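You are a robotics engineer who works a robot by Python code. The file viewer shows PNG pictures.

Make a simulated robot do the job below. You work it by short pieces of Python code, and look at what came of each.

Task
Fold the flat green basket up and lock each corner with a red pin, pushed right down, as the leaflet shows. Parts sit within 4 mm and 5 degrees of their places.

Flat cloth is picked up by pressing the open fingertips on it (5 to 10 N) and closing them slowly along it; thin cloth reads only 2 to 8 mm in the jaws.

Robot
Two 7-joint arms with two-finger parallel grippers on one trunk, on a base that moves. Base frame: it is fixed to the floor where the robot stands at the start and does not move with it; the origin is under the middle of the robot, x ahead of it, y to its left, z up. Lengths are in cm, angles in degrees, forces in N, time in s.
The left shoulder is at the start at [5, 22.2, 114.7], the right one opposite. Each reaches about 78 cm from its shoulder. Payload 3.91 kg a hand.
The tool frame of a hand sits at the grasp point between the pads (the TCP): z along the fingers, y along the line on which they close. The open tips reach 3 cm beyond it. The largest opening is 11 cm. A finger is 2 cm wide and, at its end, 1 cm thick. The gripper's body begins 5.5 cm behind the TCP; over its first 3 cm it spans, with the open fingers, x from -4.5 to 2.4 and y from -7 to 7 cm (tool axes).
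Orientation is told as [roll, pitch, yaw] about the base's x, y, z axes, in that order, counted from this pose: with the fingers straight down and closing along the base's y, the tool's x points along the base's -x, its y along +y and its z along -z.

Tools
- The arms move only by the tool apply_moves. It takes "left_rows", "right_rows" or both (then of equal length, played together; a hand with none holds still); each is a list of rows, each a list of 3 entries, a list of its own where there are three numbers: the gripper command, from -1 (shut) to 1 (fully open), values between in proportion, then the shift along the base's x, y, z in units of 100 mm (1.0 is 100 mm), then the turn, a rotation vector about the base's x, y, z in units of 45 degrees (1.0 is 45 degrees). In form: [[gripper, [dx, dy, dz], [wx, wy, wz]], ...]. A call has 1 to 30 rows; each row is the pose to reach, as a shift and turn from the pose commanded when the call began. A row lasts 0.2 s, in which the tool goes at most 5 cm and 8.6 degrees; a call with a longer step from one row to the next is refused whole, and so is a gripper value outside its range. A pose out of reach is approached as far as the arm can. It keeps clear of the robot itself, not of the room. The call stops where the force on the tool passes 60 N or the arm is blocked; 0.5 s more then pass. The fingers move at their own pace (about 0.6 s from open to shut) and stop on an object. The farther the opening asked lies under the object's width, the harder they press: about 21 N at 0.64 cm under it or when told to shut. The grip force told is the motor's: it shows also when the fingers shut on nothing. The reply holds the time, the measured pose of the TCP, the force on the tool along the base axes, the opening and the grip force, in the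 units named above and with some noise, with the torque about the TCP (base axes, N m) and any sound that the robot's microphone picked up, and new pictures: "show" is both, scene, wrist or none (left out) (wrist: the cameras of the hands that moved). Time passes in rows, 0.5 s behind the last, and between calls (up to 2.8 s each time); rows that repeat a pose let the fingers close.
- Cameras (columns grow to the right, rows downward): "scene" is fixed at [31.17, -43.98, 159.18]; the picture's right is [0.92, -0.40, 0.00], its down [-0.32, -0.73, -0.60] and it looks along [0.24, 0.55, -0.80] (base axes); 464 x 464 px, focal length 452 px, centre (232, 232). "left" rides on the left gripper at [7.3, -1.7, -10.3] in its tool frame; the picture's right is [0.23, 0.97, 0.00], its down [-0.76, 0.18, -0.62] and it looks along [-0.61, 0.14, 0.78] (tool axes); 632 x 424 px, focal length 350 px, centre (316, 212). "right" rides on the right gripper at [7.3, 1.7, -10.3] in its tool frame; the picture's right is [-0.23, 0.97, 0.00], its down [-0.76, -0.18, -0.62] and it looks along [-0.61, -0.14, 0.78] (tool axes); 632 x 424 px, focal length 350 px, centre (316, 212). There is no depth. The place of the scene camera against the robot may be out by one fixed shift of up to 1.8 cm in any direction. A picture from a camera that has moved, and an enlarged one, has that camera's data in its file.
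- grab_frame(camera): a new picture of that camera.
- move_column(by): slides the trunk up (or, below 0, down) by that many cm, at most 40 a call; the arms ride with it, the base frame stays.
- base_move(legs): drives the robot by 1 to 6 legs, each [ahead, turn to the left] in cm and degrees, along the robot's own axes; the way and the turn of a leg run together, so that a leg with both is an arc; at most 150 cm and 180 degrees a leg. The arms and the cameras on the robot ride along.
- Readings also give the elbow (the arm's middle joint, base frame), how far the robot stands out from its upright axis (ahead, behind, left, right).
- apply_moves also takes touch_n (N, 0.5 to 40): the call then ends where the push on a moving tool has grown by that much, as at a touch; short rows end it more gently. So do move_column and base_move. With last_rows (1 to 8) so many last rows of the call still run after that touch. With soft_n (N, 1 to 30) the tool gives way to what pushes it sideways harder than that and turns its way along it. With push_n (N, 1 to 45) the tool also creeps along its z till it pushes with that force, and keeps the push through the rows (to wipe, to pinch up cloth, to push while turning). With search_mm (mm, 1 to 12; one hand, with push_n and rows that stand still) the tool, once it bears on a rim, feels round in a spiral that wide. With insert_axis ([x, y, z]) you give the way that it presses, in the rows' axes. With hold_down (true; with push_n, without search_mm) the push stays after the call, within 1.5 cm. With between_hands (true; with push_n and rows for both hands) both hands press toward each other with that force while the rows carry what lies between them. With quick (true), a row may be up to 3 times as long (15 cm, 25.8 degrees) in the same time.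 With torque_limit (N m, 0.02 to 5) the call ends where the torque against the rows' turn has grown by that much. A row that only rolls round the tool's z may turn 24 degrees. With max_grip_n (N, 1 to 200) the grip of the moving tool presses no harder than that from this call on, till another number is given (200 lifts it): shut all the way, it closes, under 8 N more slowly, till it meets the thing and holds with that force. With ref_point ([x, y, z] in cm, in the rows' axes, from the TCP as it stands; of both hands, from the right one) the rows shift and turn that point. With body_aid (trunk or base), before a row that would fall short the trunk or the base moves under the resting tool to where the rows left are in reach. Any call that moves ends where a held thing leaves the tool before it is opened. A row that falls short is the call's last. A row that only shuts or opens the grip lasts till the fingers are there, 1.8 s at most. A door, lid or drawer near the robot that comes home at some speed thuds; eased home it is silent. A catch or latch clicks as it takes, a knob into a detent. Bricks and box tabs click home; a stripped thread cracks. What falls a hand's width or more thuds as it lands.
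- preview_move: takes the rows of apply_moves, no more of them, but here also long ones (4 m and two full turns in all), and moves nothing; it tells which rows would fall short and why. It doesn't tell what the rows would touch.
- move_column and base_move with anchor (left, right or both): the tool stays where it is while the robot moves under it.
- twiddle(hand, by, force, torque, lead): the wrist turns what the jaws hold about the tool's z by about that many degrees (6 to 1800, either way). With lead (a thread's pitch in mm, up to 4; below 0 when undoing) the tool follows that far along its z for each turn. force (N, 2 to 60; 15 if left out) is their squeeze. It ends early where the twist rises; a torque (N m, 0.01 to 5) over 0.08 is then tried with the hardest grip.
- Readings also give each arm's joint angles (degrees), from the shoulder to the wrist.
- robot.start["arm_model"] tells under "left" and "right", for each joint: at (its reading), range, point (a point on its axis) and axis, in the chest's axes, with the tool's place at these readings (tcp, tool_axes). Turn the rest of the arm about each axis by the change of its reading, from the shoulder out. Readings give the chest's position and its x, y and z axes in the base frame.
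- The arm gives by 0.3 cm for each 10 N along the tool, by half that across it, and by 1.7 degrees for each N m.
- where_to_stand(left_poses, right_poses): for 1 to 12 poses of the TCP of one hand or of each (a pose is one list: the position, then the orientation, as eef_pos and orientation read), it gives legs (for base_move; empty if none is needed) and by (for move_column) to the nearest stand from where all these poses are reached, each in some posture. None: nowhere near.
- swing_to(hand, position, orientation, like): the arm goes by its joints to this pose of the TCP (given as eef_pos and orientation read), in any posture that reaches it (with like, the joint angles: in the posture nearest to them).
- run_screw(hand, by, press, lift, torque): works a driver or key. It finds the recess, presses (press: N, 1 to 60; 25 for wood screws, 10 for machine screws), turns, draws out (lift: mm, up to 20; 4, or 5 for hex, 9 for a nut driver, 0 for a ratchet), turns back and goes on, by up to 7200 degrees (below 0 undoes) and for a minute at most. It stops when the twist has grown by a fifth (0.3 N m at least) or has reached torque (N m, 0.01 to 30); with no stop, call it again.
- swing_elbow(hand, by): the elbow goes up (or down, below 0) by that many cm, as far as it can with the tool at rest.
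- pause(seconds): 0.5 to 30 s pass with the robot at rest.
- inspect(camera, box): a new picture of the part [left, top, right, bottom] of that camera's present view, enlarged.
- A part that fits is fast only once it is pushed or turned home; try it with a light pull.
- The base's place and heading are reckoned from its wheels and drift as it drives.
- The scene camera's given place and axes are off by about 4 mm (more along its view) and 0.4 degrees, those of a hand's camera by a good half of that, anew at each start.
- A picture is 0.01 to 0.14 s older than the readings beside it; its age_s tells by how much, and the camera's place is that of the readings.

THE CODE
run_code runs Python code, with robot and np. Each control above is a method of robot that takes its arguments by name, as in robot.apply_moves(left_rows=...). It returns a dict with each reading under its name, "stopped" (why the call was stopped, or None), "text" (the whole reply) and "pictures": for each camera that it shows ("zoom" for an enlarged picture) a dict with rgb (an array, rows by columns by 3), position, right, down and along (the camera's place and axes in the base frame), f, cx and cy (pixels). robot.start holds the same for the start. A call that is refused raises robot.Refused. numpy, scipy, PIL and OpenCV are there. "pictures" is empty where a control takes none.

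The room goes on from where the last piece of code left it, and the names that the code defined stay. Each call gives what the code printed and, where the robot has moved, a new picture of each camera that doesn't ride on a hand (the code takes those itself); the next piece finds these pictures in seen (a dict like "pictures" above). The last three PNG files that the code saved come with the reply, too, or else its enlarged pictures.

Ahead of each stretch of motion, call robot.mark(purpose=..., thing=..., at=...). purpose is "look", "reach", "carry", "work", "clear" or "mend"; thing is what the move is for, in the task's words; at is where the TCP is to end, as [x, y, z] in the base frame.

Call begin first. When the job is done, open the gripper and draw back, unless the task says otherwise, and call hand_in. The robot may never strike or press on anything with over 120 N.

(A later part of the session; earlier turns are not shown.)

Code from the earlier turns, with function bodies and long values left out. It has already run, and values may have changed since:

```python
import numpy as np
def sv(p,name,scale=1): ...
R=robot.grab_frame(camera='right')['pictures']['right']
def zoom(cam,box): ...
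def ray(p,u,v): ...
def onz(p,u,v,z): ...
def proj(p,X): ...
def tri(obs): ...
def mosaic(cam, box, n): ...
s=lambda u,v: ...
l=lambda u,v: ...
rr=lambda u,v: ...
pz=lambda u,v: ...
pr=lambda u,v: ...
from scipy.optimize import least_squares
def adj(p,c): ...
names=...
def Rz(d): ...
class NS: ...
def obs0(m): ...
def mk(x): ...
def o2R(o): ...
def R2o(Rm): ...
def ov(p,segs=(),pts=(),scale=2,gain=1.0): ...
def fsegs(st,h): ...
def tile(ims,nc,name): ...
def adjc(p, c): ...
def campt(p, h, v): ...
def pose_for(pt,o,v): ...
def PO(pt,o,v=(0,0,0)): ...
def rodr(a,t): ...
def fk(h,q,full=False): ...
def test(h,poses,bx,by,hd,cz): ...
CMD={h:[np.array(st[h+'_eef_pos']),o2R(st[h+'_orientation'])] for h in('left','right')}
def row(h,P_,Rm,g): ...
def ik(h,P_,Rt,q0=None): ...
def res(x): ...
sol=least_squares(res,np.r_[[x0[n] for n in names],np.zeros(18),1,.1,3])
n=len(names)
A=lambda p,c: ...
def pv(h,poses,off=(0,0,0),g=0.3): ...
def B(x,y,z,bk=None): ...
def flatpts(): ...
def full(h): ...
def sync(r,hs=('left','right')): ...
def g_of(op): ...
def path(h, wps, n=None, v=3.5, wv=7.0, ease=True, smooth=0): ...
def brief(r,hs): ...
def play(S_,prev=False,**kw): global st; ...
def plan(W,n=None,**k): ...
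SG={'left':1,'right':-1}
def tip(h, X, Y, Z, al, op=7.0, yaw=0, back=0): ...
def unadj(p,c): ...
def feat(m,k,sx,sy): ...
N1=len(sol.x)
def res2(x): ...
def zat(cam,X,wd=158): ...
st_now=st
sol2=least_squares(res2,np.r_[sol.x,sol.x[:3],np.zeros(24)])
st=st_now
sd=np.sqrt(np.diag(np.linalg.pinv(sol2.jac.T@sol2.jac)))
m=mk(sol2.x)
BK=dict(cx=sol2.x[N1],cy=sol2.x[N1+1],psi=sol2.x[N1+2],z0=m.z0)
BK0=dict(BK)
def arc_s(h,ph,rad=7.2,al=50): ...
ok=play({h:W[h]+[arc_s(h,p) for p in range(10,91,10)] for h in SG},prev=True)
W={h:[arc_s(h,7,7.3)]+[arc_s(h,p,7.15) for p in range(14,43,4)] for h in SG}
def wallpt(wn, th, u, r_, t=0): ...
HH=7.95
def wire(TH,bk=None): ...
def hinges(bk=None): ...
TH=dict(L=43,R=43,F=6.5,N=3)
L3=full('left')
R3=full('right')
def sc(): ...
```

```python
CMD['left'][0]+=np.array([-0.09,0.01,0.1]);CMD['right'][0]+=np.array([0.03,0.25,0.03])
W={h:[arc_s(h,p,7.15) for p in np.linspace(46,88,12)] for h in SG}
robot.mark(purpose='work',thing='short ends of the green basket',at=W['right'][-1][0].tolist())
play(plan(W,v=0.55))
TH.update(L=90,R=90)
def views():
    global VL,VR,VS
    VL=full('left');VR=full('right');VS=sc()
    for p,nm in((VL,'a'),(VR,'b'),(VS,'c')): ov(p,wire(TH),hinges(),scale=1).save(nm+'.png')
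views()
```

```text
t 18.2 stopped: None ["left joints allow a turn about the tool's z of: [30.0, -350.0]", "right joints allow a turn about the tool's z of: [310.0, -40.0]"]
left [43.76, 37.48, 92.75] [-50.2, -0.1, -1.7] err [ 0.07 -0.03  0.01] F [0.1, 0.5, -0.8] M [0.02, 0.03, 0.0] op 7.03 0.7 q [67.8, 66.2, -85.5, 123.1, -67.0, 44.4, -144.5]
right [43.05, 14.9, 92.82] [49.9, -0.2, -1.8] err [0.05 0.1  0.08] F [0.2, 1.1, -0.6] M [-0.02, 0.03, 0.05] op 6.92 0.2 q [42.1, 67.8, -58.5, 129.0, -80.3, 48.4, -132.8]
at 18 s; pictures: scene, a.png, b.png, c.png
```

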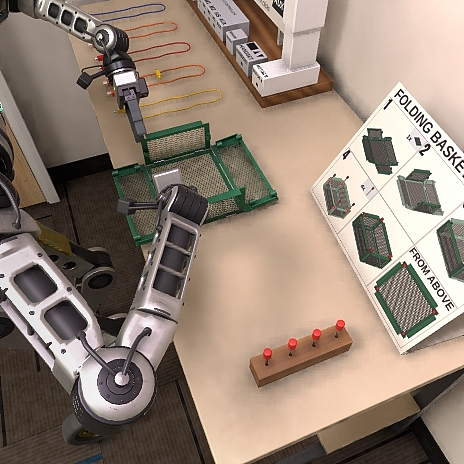

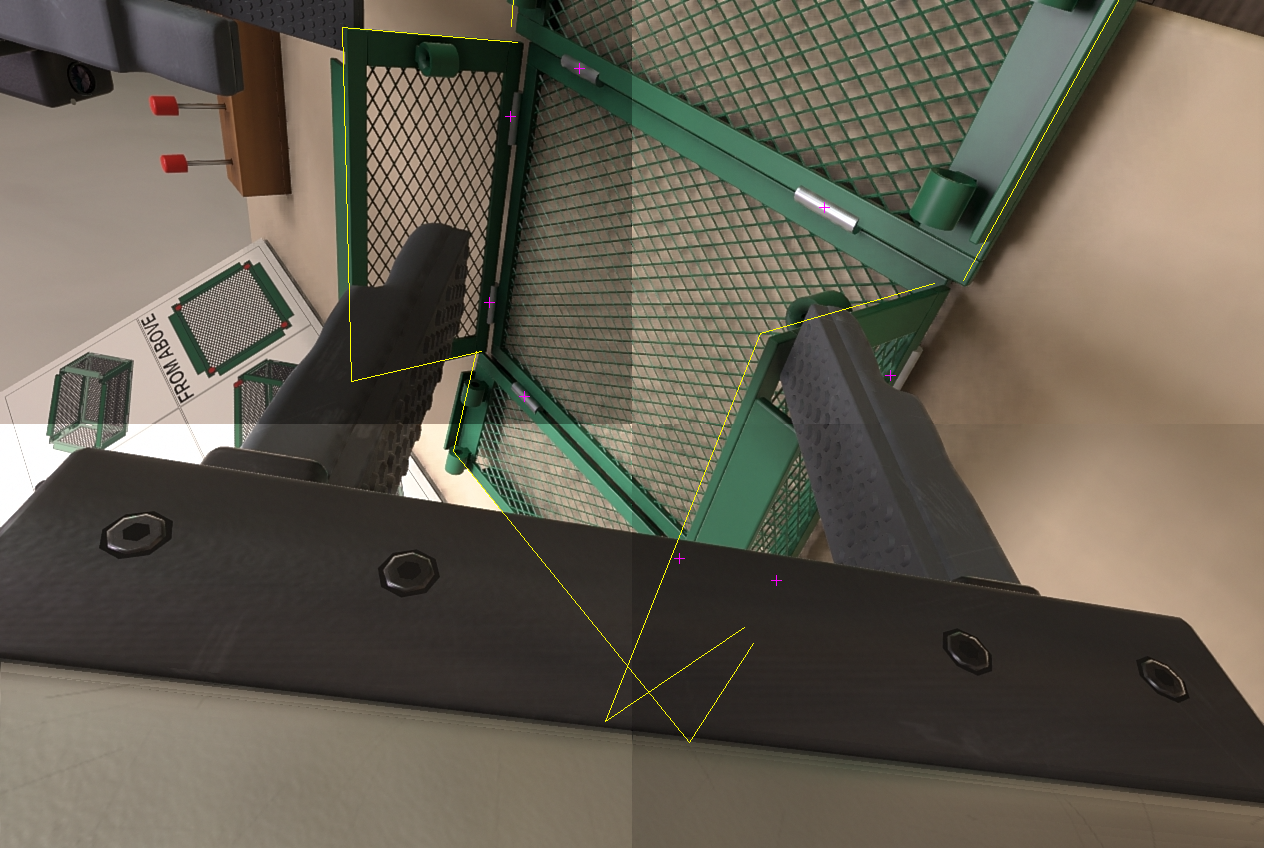

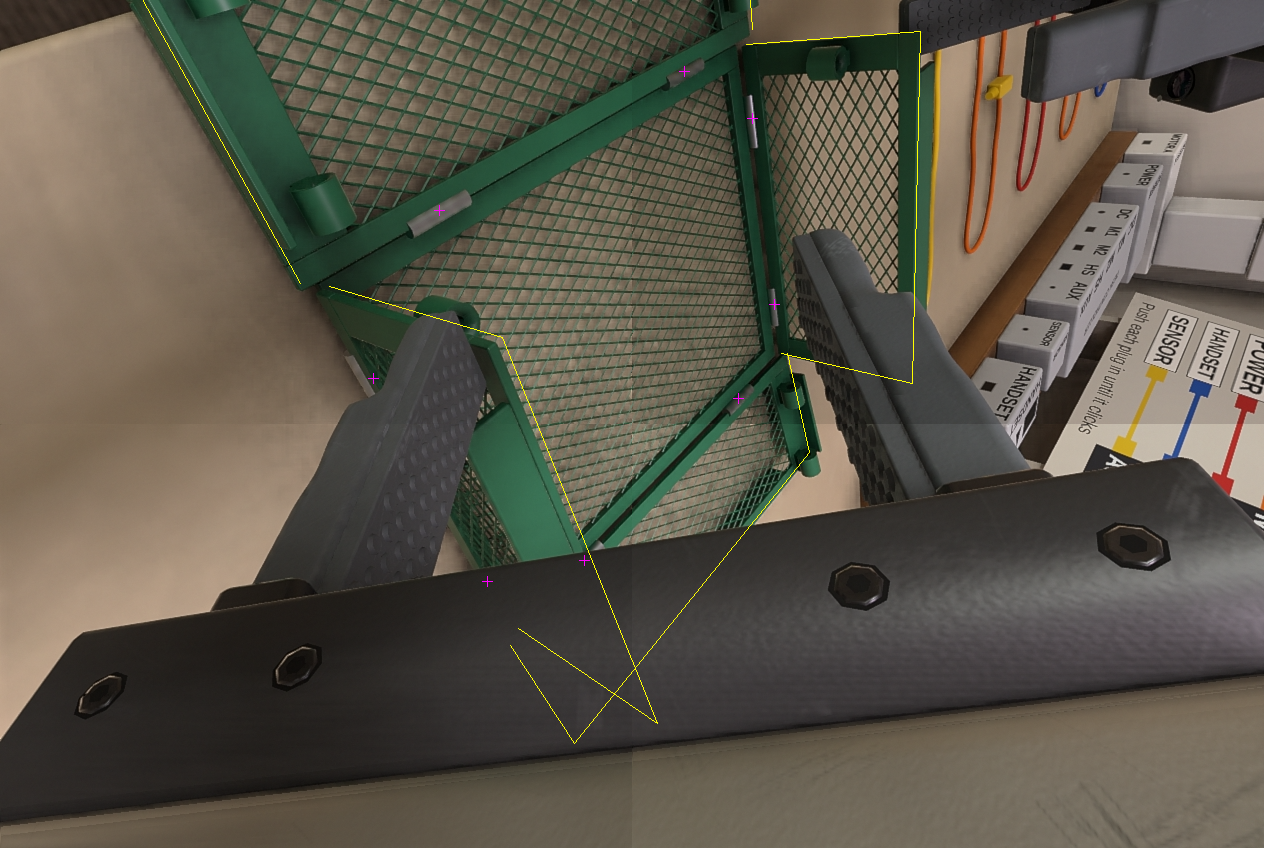

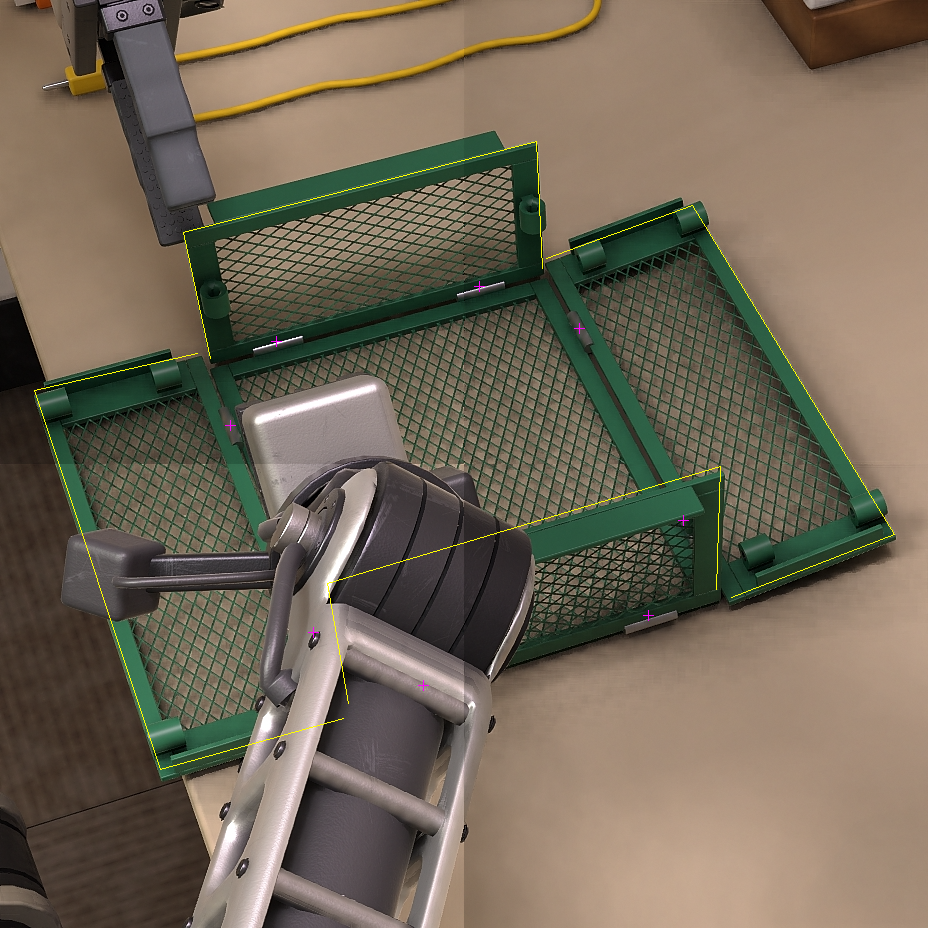

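```python
def circ(X,Y,Z,r_=0.7,bk=None): return [B(X+r_*np.cos(t),Y+r_*np.sin(t),Z,bk=bk) for t in np.linspace(0,2*np.pi,25)]
ims=[];EZ=[]
for cam,sx,sy,wd in(('right',-1,1,106),('left',-1,-1,106),('left',-1,1,126),('right',-1,-1,126)):
    p=zat(cam,B(sx*m.xe,sy*m.ye,4.5),wd);EZ.append(p)
    ims.append(ov(p,[circ(sx*m.xe,sy*m.ye,5.95),circ(sx*m.xe,sy*m.ye,4.55),[B(sx*m.ws,sy*(m.a-.1),z) for z in(0.7,8.6)]],scale=1.25,gain=1.5))
tile(ims,2,'a.png')
ims=[]
for sx,sy in((-1,1),(1,1),(1,-1)):
    p=zat('scene',B(sx*m.xe,sy*m.ye,4.5),46);EZ.append(p)
    ims.append(ov(p,[circ(sx*m.xe,sy*m.ye,5.95),[B(sx*m.ws,sy*(m.a-.1),z) for z in(0.7,8.6)]],scale=1.2,gain=1.5))
tile(ims,3,'b.png')
```

```text
at 18 s; pictures: a.png, b.png
```

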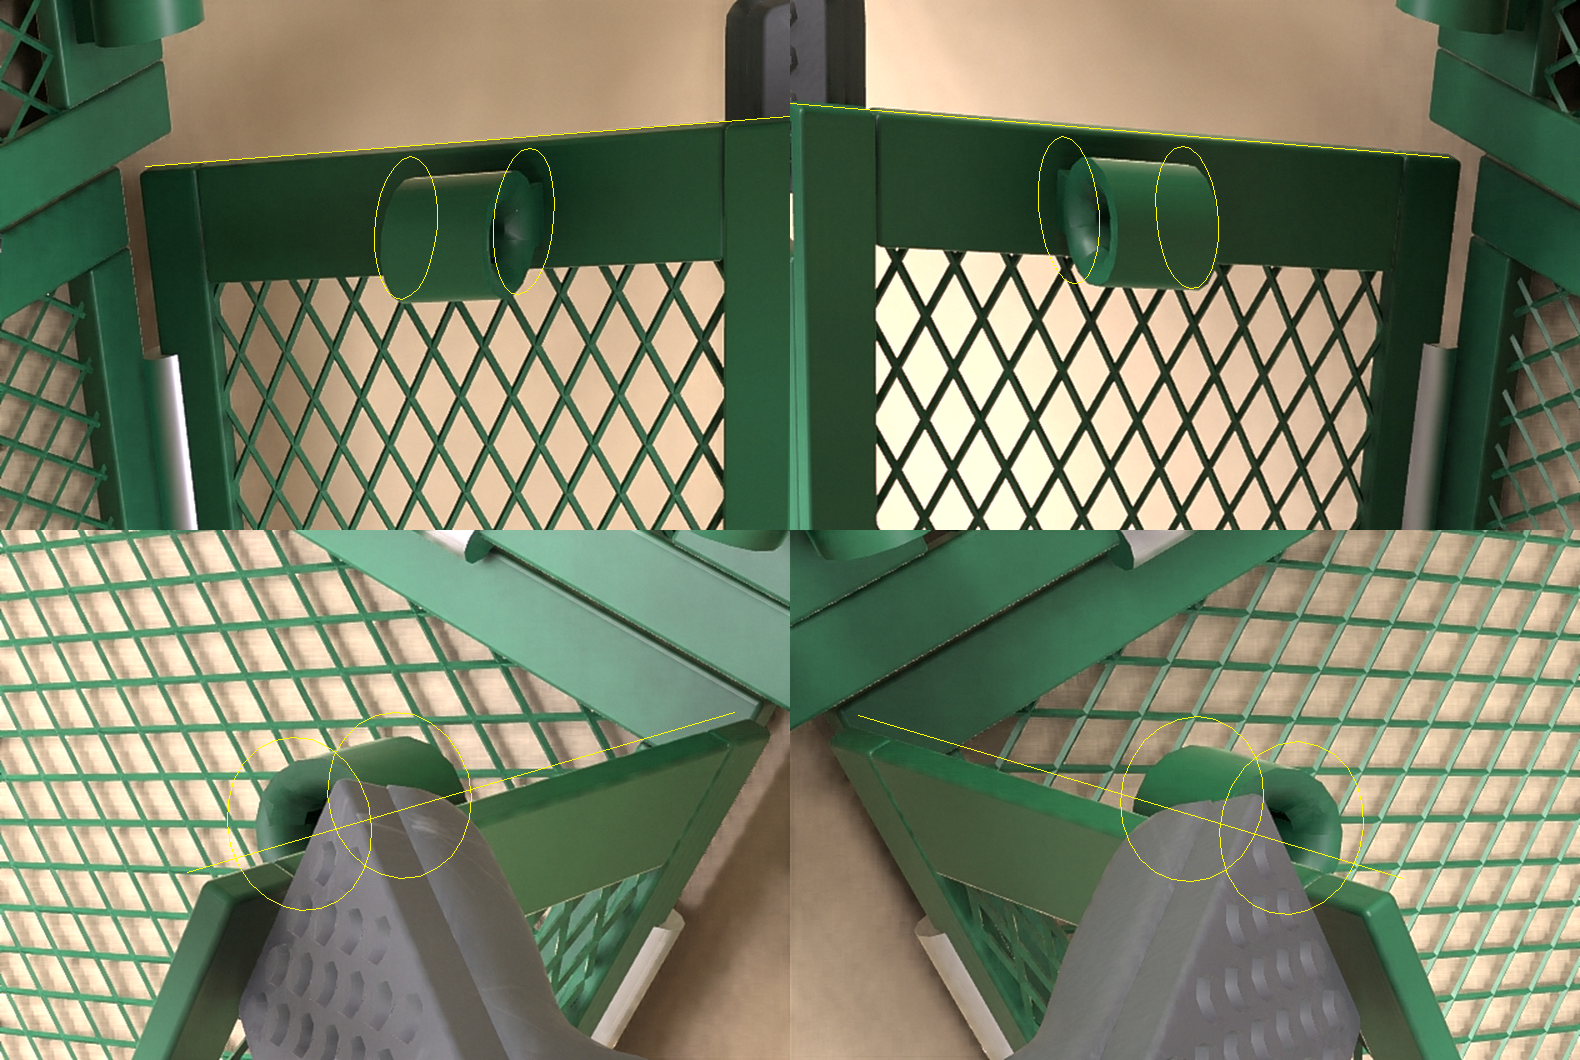

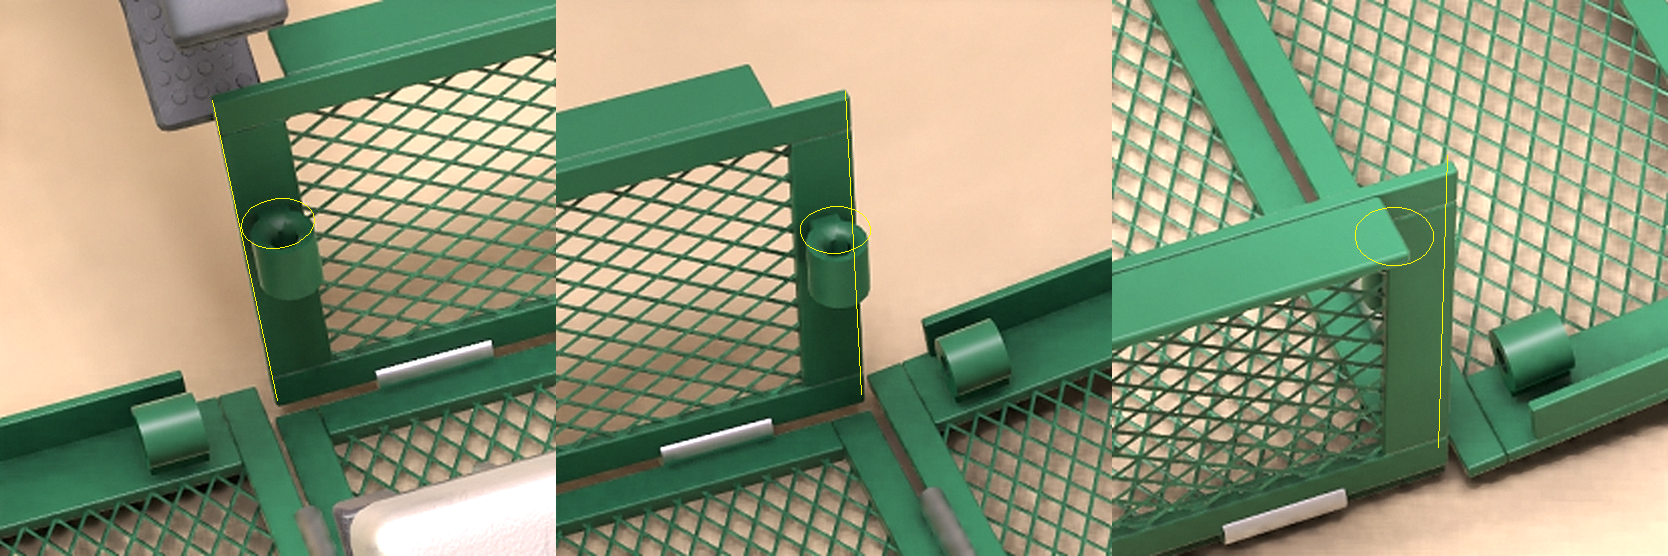

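```python
def Bi(X,bk=None):
    bk=bk or BK; return Rz(-bk['psi'])@(np.array(X)-[bk['cx'],bk['cy'],bk['z0']])
def T_(nm,*o):
    X,e=tri(o);print(nm,Bi(X),np.array(e));return X
e=lambda i,u,v,k=1.25:(EZ[i],u/k,v/k)
T_('L top in',e(2,208,347),(VR,919,34),e(4,213,102,1.2))
T_('L bot in',e(2,752,188),e(0,141,171),e(4,275,405,1.2))
T_('R top in',e(3,612,373),(VL,343,30))
T_('R bot in',e(3,58,197),e(1,670,160))
T_('L eye',e(0,514,232),e(2,315,303),e(4,283,233,1.2))
T_('R eye',e(1,302,222),e(3,495,305))
print('outer top L',Bi(onz(EZ[2],238/1.25,367/1.25,m.z0+8.6)),'R',Bi(onz(EZ[3],584/1.25,392/1.25,m.z0+8.6)))
```

```text
L top in [-8.29 11.08  8.5 ] [0.05 0.09 0.05]
L bot in [-8.32 11.09  0.54] [0.02 0.06 0.07]
R top in [ -8.21 -11.08   8.61] [0.02 0.02]
R bot in [ -8.26 -11.06   0.5 ] [0.04 0.04]
L eye [-7.62 10.22  5.73] [0.07 0.02 0.08]
R eye [ -7.6  -10.15   5.7 ] [0.02 0.02]
outer top L [-8.41 11.44  8.6 ] R [ -8.19 -11.34   8.6 ]
at 18 s; pictures: none, as the robot has not moved
```

```python
m.xe=7.62
W={'right':[tip('right',-8.6,-14.2,7.8,50),tip('right',-14,-14.2,5.5,50),tip('right',-16.8,-13.0,2.2,50)],
   'left':[tip('left',-8.2,15.0,8.6,50),tip('left',12,15.0,8.0,50),tip('left',16.4,13.0,2.4,50)]}
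S_=plan(W,v=2.4,smooth=0.6)
if play(S_,prev=True):
    robot.mark(purpose='reach',thing='long sides of the green basket',at=W['left'][-1][0].tolist())
    play(S_); views()
```

```text
left hand would fall short: row 16, 17 (row 16: joint 7 at its end (1 is at the shoulder); short by 0.5 cm and 0.0 degrees; another posture of the arm reaches the last pose; with body_aid the robot looks for a place from which the rows are in reach)
at 18 s; pictures: scene
```

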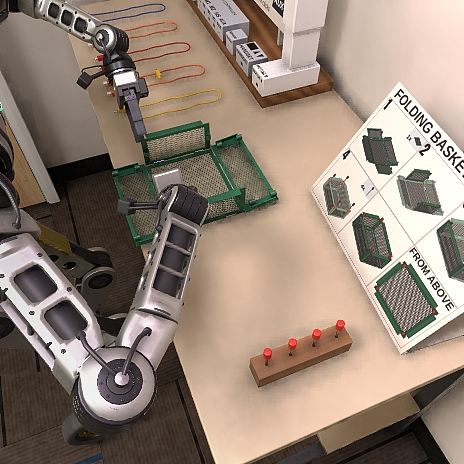

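```python
def lead(h,d,Y,Z,al=50,yaw=0,op=7.0):
    # leading corner of the lower pad at distance d outside the long hinge, |Y|, Z
    Rm=o2R([-SG[h]*al,0,BK['psi']+yaw]); return (B(SG[h]*(m.b+d),SG[h]*Y,Z)-Rm@np.array([SG[h]*1.0,SG[h]*(op/2+0.05),3]),Rm,g_of(op))
def arc_l(h,ph,rad=7.1,yaw=0,pen=0.9):
    return lead(h,rad*np.cos(np.radians(ph)),m.wl-pen,0.55+rad*np.sin(np.radians(ph))-pen/np.tan(np.radians(50)),yaw=yaw)
W['left']=[tip('left',-8.2,15.0,8.6,50),tip('left',12,15.0,8.0,50,yaw=12),lead('left',6.9,13.0,2.4,yaw=14)]
S_=plan(W,v=2.4,smooth=0.6)
ok=play({'left':W['left']+[lead('left',6.9,11.1,.9,yaw=14)]+[arc_l('left',p,yaw=14*(1-p/90)) for p in range(15,91,15)],'right':W['right']+[lead('right',7.2,11,0,yaw=0)]+[arc_l('right',p) for p in range(15,91,15)]},prev=True)
if play(S_,prev=True) and ok:
    robot.mark(purpose='reach',thing='long sides of the green basket',at=W['left'][-1][0].tolist())
    play(S_); views()
```

```text
every row is in reach
every row is in reach
t 22.1 stopped: None ["left joints allow a turn about the tool's z of: [10.0, -360.0]", "right joints allow a turn about the tool's z of: [310.0, -30.0]"]
right [34.37, 13.45, 87.13] [49.9, -0.2, -1.8] err [0.01 0.05 0.04] F [0.5, 0.3, 0.2] M [0.02, 0.02, -0.01] op 6.92 0.1 q [26.6, 78.7, -65.1, 139.1, -90.9, 32.3, -137.3]
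left [68.42, 38.64, 87.32] [-50.3, 0.3, 11.7] err [ 0.04 -0.02  0.03] F [0.6, 1.0, -0.5] M [-0.04, -0.02, -0.02] op 6.98 0.1 q [68.1, 31.7, -78.7, 57.2, -56.7, 56.5, -163.8]
at 22 s; pictures: scene, a.png, b.png, c.png
```

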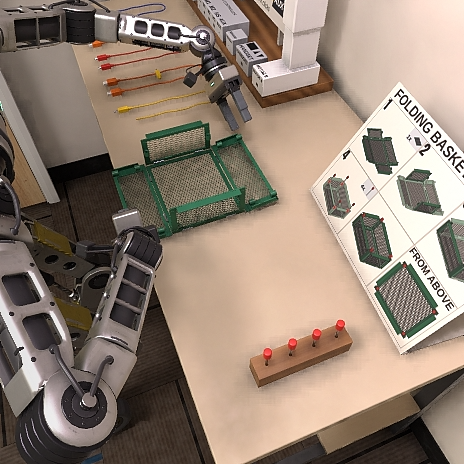

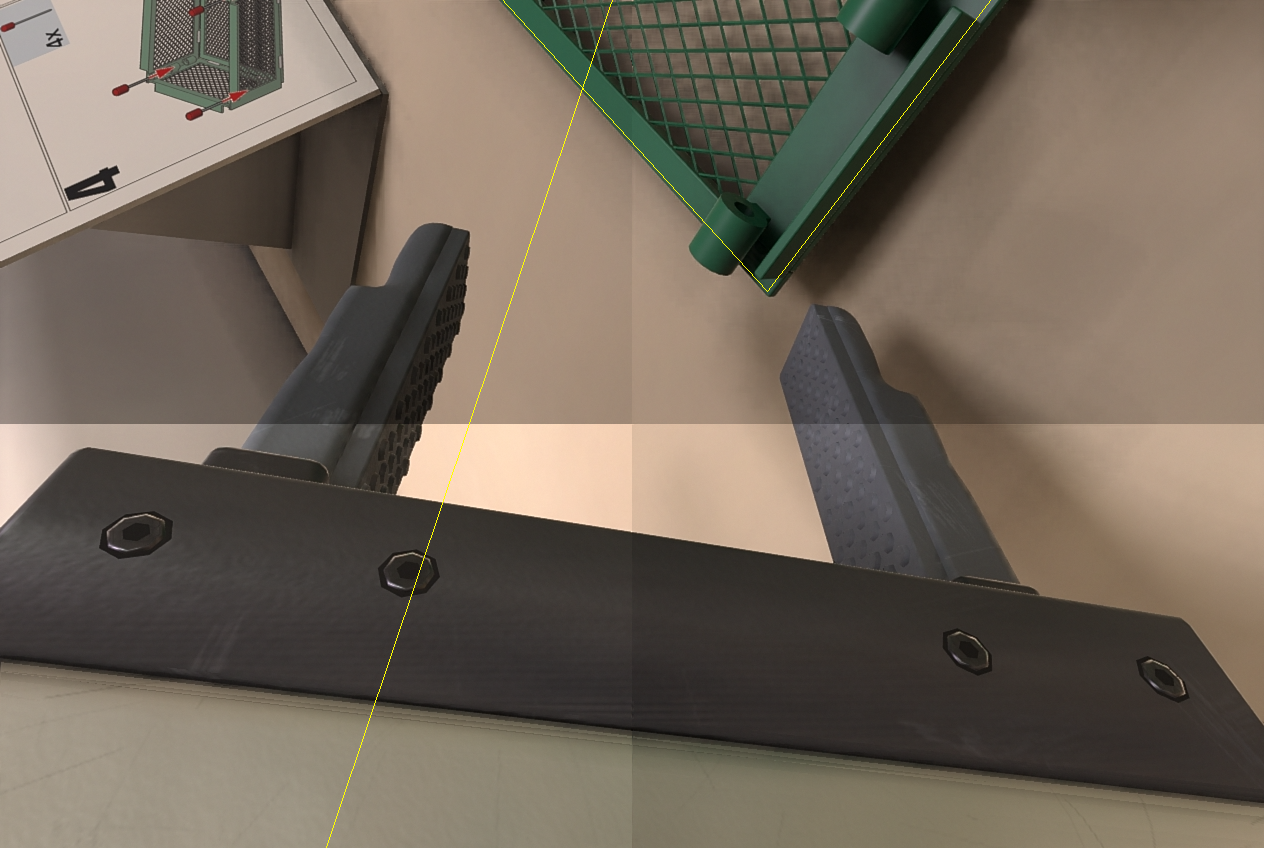

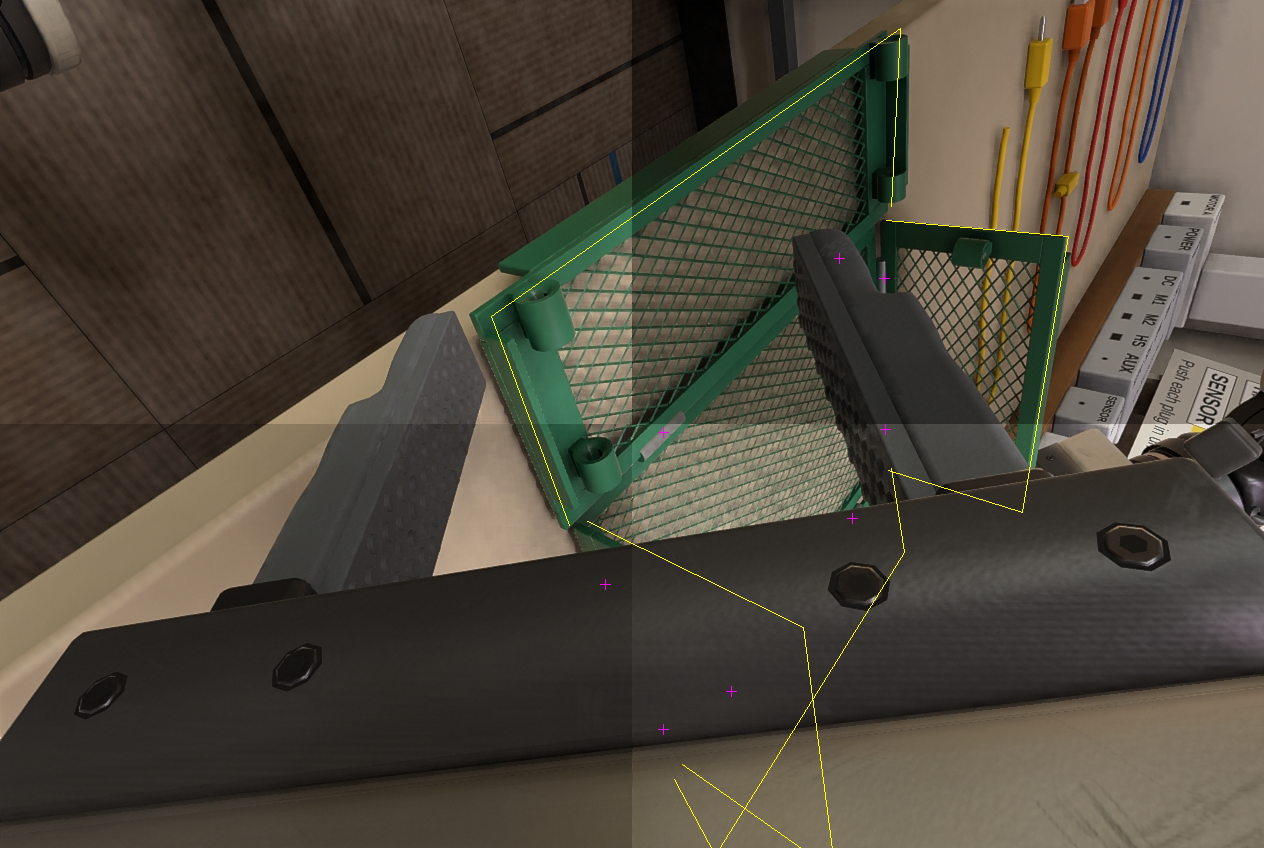

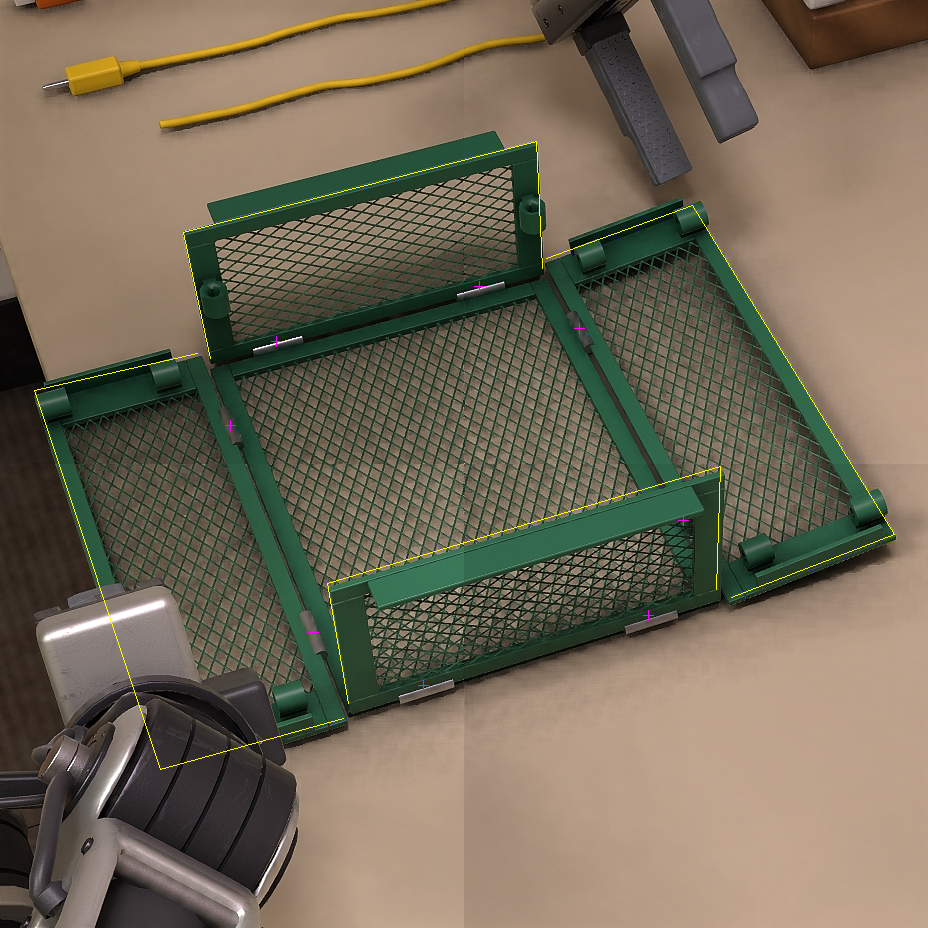

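```python
ZR=zat('right',B(-16,-12.5,0.7),190); ZL=zat('left',B(16,11.6,1.5),126)
tile([ov(ZR,fsegs(st,'right')+[[[35.6,14,80.24],[35.35,4,80.24]]],scale=1.25,gain=1.2),ov(ZL,fsegs(st,'left'),scale=1.25,gain=1.2)],2,'a.png')
T_('N corner',(VR,478,316),(VS,162,774))
print(onz(VR,20,650,80.24),onz(VR,200,522,80.24))
```

```text
N corner [-16.52 -11.72   0.94] [0.07 0.07]
[35.08  3.8  80.24] [35.16  7.27 80.24]
at 22 s; pictures: a.png
```

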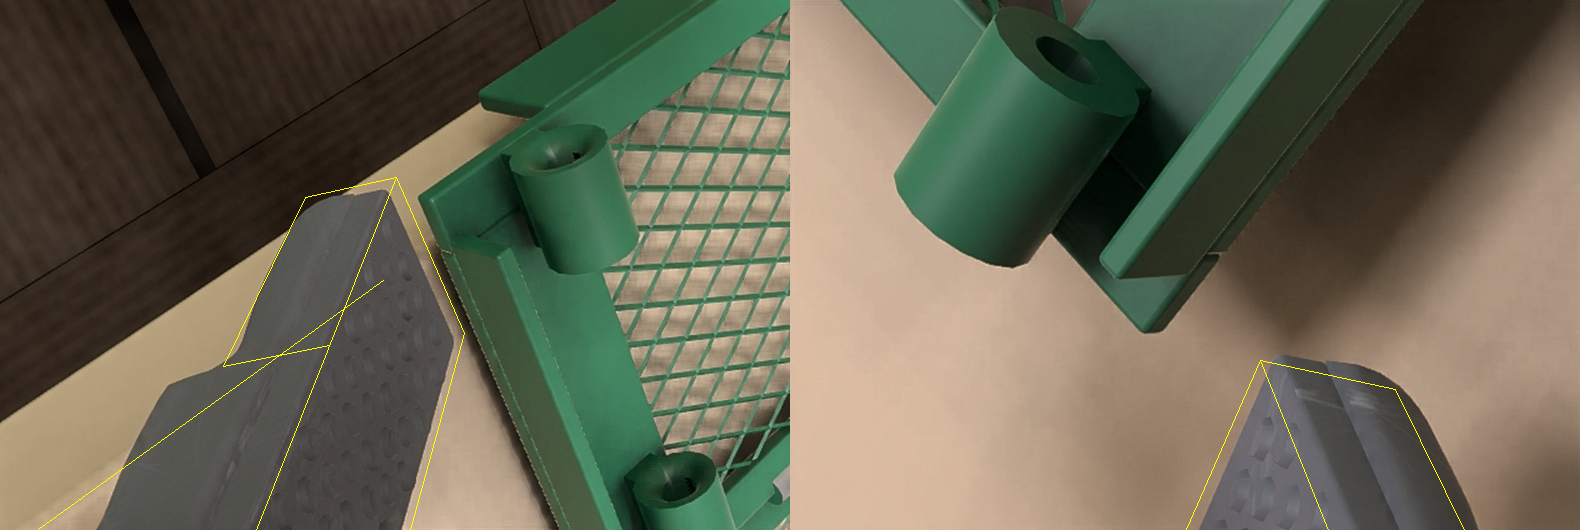

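```python
RA=A(R,'right')
def edge_v(p,u,v,rad=5):
    g=p['rgb'].astype(float).mean(2)[int(v)-rad:int(v)+rad+1,int(u)-1:int(u)+2].mean(1); d=np.abs(np.diff(g)); k=d.argmax(); sl=slice(max(k-1,0),k+2)
    return int(u)+.5,int(v)-rad+1+(np.arange(len(d))[sl]*d[sl]).sum()/d[sl].sum()
ob=[(RA,)+edge_v(RA,u,107+(u-151)*(3.3-107)/(631-151)) for u in(170,300,400,500,600)]+[(ZR,)+edge_v(ZR,u,336+u*(82-336)/382) for u in(10,80,150,340,370)]
def f(x):
    o=[]
    for p,u,v in ob:
        X=onz(p,u,v,x[1]);o.append(X[0]-(x[0]+x[2]*(X[1]-14)))
    return o
so=least_squares(f,[35.3,78,0.028]);print(so.x,so.x[2],so.fun)
for u,v in((20,510),(70,470)): 
    o,d=ray(ZR,u/1.25,v/1.25); t=(so.x[0]+so.x[2]*(o[1]-14)-o[0])/(d[0]-so.x[2]*d[1]); print(o+t*d)
print('corner',onz(ZR,430/1.25,201/1.25,81.18),'rim end',onz(ZR,480/1.25,97/1.25,79.5))
print('finger lead corner',CMD['right'][0]+CMD['right'][1]@np.array([-1,-3.55,3]))
```

```text
[35.36 78.19  0.03] 0.026038687454828475 [ 0.   -0.01  0.   -0.    0.   -0.    0.    0.   -0.   -0.  ]
[35.23  9.12 80.13]
[35.25  9.78 80.04]
corner [34.58 14.54 81.18] rim end [34.72 16.78 79.5 ]
finger lead corner [35.36 13.39 82.44]
at 22 s; pictures: none, as the robot has not moved
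```

```python
m.wl=11.67
W={'right':[lead('right',7.47,12.6,1.4),lead('right',7.47,12.2,0.1),lead('right',7.47,11.0,-0.05)],
   'left':[lead('left',6.9,12.2,0.95,yaw=14),lead('left',6.9,11.15,0.88,yaw=14)]}
robot.mark(purpose='reach',thing='long sides of the green basket',at=W['left'][-1][0].tolist())
play(plan(W,v=0.5),touch_n=4)
ZR=zat('right',B(-16,-11.5,0.7),190); ZL=zat('left',B(16,11.6,1.5),158)
tile([ov(ZR,fsegs(st,'right'),scale=1.25,gain=1.2),ov(ZL,fsegs(st,'left'),scale=1.25,gain=1.2)],2,'a.png')
```

```text
t 24.2 stopped: None ["left joints allow a turn about the tool's z of: [10.0, -360.0]", "right joints allow a turn about the tool's z of: [300.0, -40.0]"]
right [34.09, 15.2, 84.75] [49.9, -0.2, -1.7] err [-0.07 -0.21 -0.09] F [-0.2, 0.2, -1.8] M [-0.02, 0.01, 0.02] op 6.97 0.6 q [27.9, 72.9, -70.6, 136.9, -100.9, 31.4, -130.8]
left [68.46, 36.82, 85.8] [-50.1, 0.2, 11.9] err [0.14 0.01 0.03] F [-0.4, 0.8, -0.8] M [0.01, 0.0, -0.01] op 6.99 0.4 q [66.9, 29.2, -79.0, 56.1, -57.6, 54.3, -163.7]
at 24 s; pictures: scene, a.png
```

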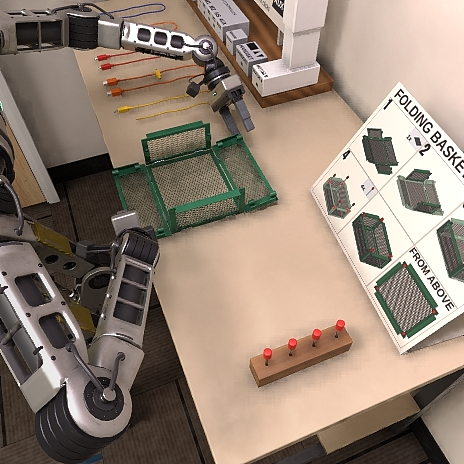

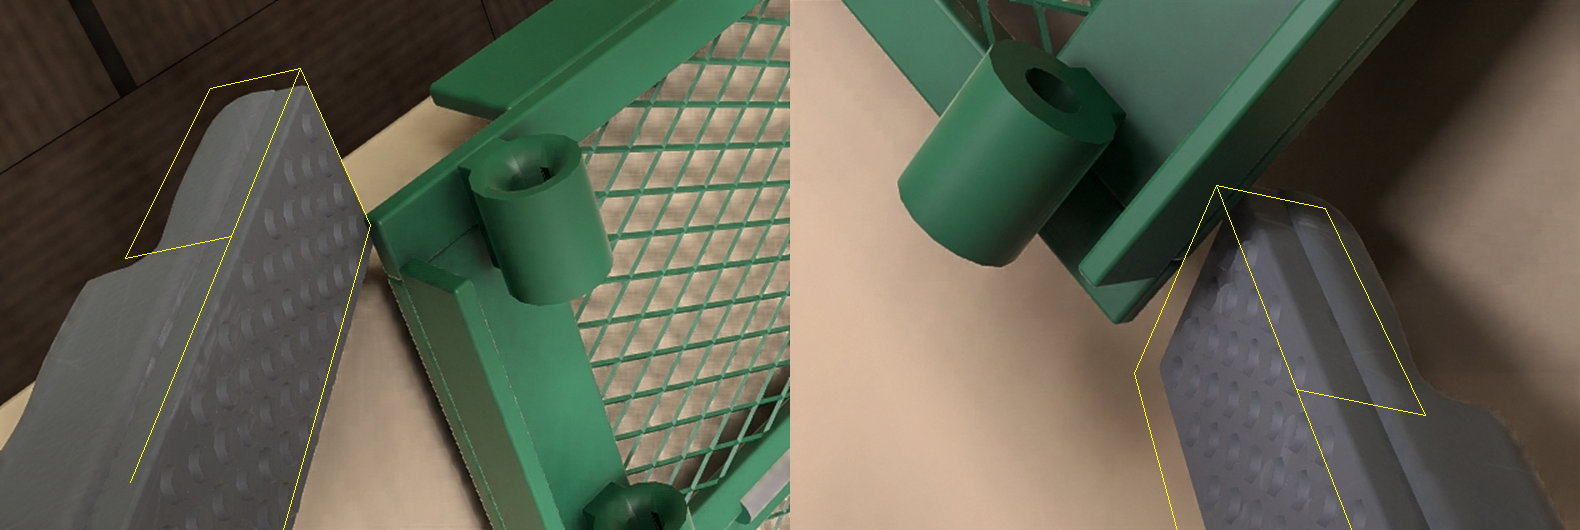

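```python
W={'right':[lead('right',7.45,10.85,0.3),lead('right',7.42,10.8,1.0)]+[arc_l('right',p) for p in np.linspace(18,66,13)],
   'left':[arc_l('left',p,yaw=14*(1-p/100)) for p in np.linspace(12,66,13)]}
robot.mark(purpose='work',thing='long sides of the green basket',at=W['left'][-1][0].tolist())
play(plan(W,v=0.55))
TH.update(N=67,F=67); views()
```

```text
t 28.4 stopped: None ["left joints allow a turn about the tool's z of: [10.0, -360.0]", "right joints allow a turn about the tool's z of: [300.0, -40.0]"]
right [38.72, 15.41, 91.18] [49.9, -0.2, -1.8] err [-0.03 -0.09  0.01] F [0.0, -1.0, -0.1] M [-0.02, 0.02, -0.01] op 6.91 0.4 q [38.2, 71.6, -62.3, 136.5, -87.8, 42.1, -128.7]
left [64.46, 36.48, 90.99] [-50.3, 0.1, 3.1] err [ 0.13  0.08 -0.18] F [0.9, -0.4, 1.1] M [-0.03, 0.0, 0.03] op 6.98 0.2 q [71.6, 35.8, -80.5, 69.4, -56.3, 59.3, -161.2]
at 28 s; pictures: scene, a.png, b.png, c.png
```

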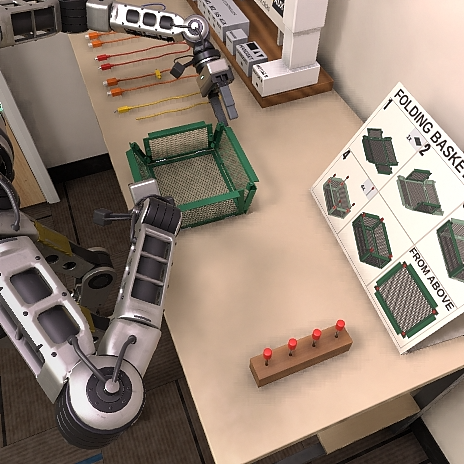

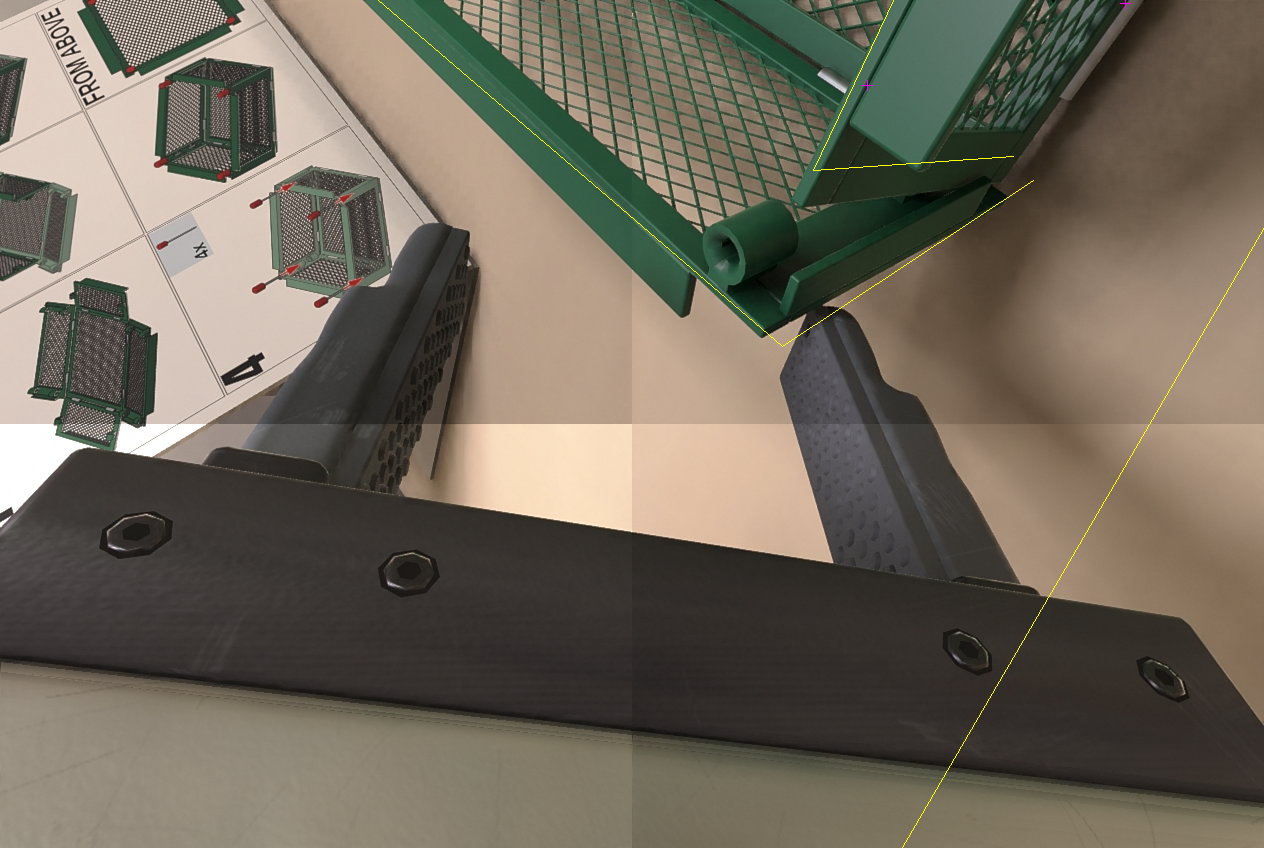

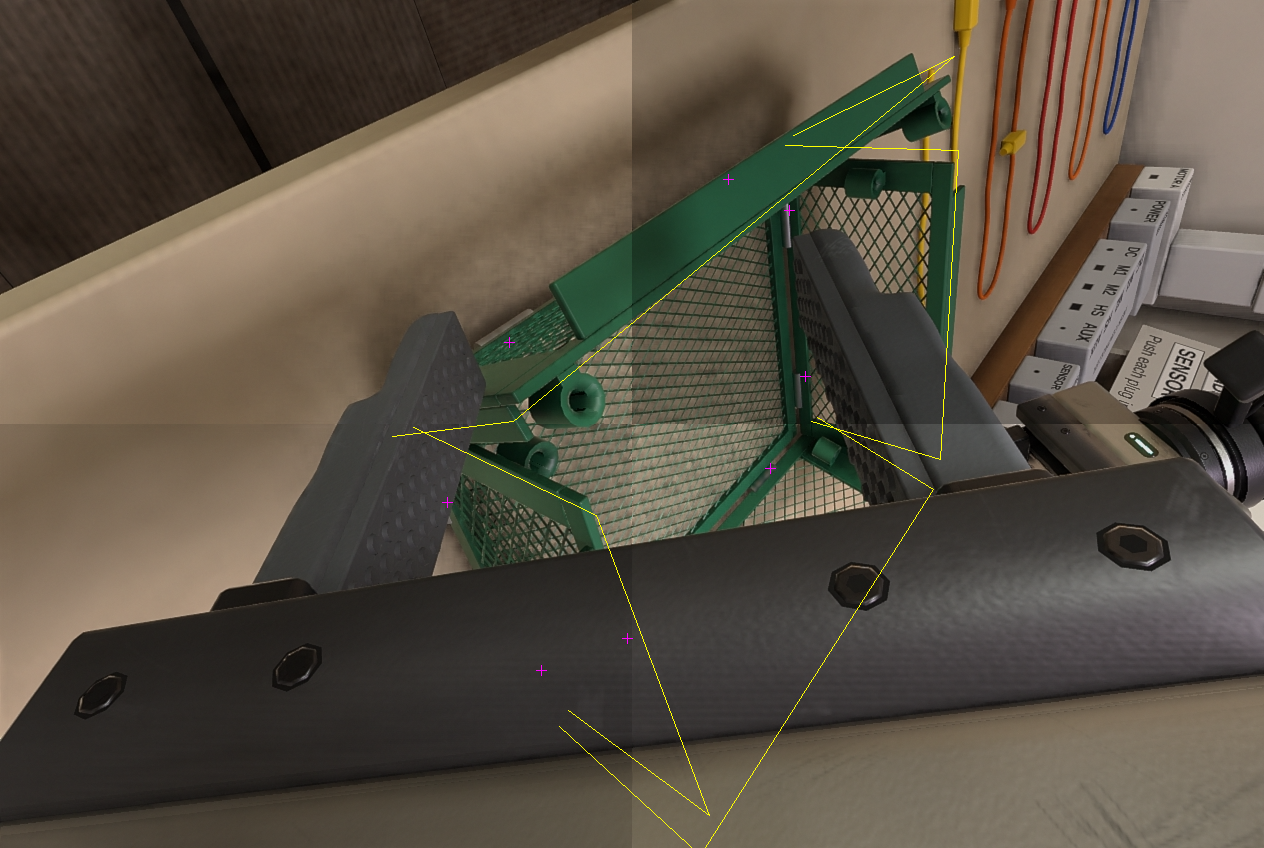

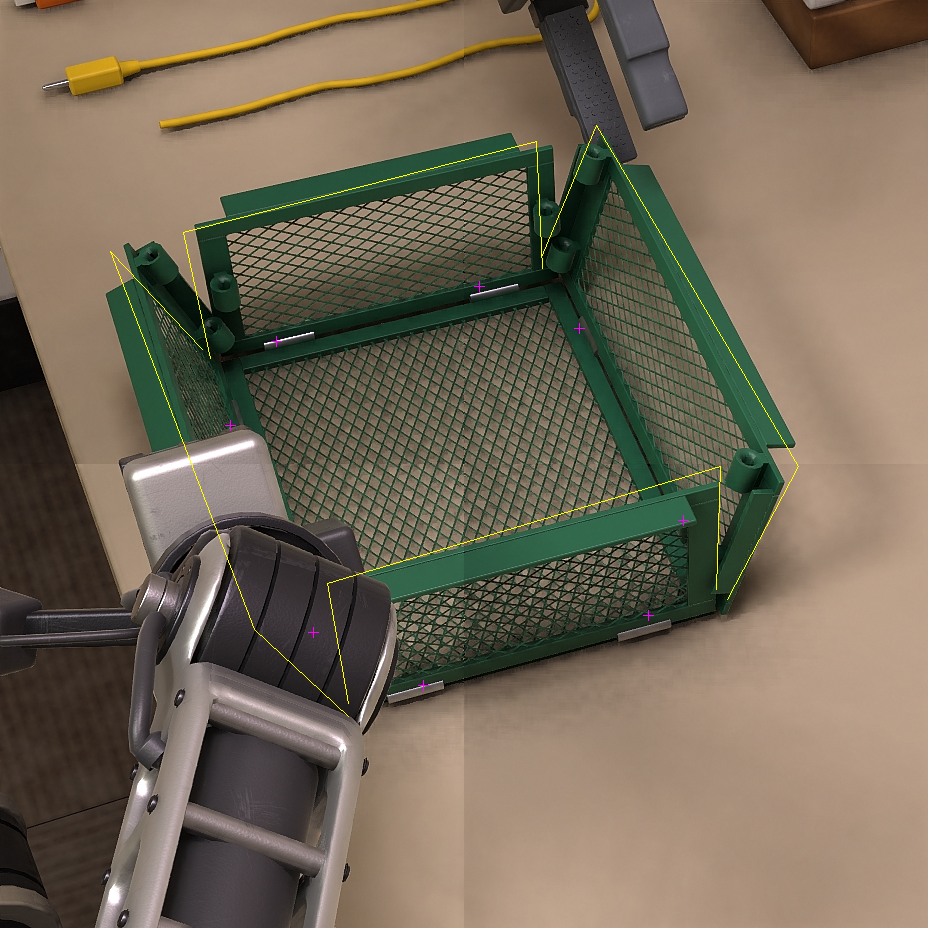

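```python
REF={'Lnc':(185,233,8.55),'Lfc':(538,145,8.55),'Lnb':(278,345,.55),'Lfb':(481,292,.55),'Rnb':(427,691,.55),'Rfb':(651,622,.55),'Rfc':(722,469,8.55),'Rnc':(329,585,8.55)}
REFB={k:Bi(onz(VS,u,v,m.z0+z_),BK0) for k,(u,v,z_) in REF.items()};print(REFB)
def fitbk(ob):
    def f(x):
        bk=dict(cx=x[0],cy=x[1],psi=x[2],z0=m.z0);o=[]
        for Xb,p,u,v in ob:
            X=B(*Xb,bk=bk);o+=list((proj(p,X)-[u,v])*np.linalg.norm(X-p['position'])/p['f'])
        return o
    so=least_squares(f,[BK['cx'],BK['cy'],BK['psi']]);print(so.x,so.fun);return dict(cx=so.x[0],cy=so.x[1],psi=so.x[2],z0=m.z0)
BK=fitbk([(REFB[k],VS,u,v) for k,(u,v) in dict(Lnc=(197,229),Lfc=(553,148),Lnb=(289,340),Lfb=(494,294),Rnb=(416,693),Rfb=(645,630),Rfc=(717,480)).items()]+[((-8.28,-11.08,8.55),VR,586,496),((-8.28,11.08,8.55),VR,953,163),((8.28,11.08,8.55),VL,794,200)])
T_('F top +y',(VL,757,333),(VS,603,140)); 
for h in SG: print(h,'lead',Bi(np.array(st[h+'_eef_pos'])+o2R(st[h+'_orientation'])@np.array([SG[h],SG[h]*3.55,3])))
ims=[ov(zat('scene',B(sx*9,sy*11,5),52),scale=1.2,gain=1.6) for sx,sy in((-1,1),(1,1),(1,-1))];tile(ims,3,'a.png')
tile([ov(zat('left',B(9.5,11.4,5),200),scale=1.25,gain=1.5),ov(zat('right',B(-9.5,-11.4,6),158),scale=1.25,gain=1.5)],2,'b.png')
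```

```text
{'Lnc': array([-8.26, 11.04,  8.55]), 'Lfc': array([ 8.37, 10.82,  8.55]), 'Lnb': array([-5.07, 11.03,  0.55]), 'Lfb': array([ 5.09, 10.88,  0.55]), 'Rnb': array([ -5.03, -11.31,   0.55]), 'Rfb': array([  5.12, -11.35,   0.55]), 'Rfc': array([  8.4 , -11.02,   8.55]), 'Rnc': array([ -8.29, -10.97,   8.55])}
[51.63 25.79 -4.24] [-0.03 -0.11  0.    0.03  0.01  0.03  0.02 -0.01  0.05 -0.04 -0.    0.02
  0.02 -0.01  0.17  0.11  0.24 -0.02 -0.12 -0.21]
F top +y [11.11 11.55  7.85] [0.13 0.13]
left lead [11.01 11.44  6.1 ]
right lead [-11.09 -11.25   6.3 ]
at 28 s; pictures: a.png, b.png
```

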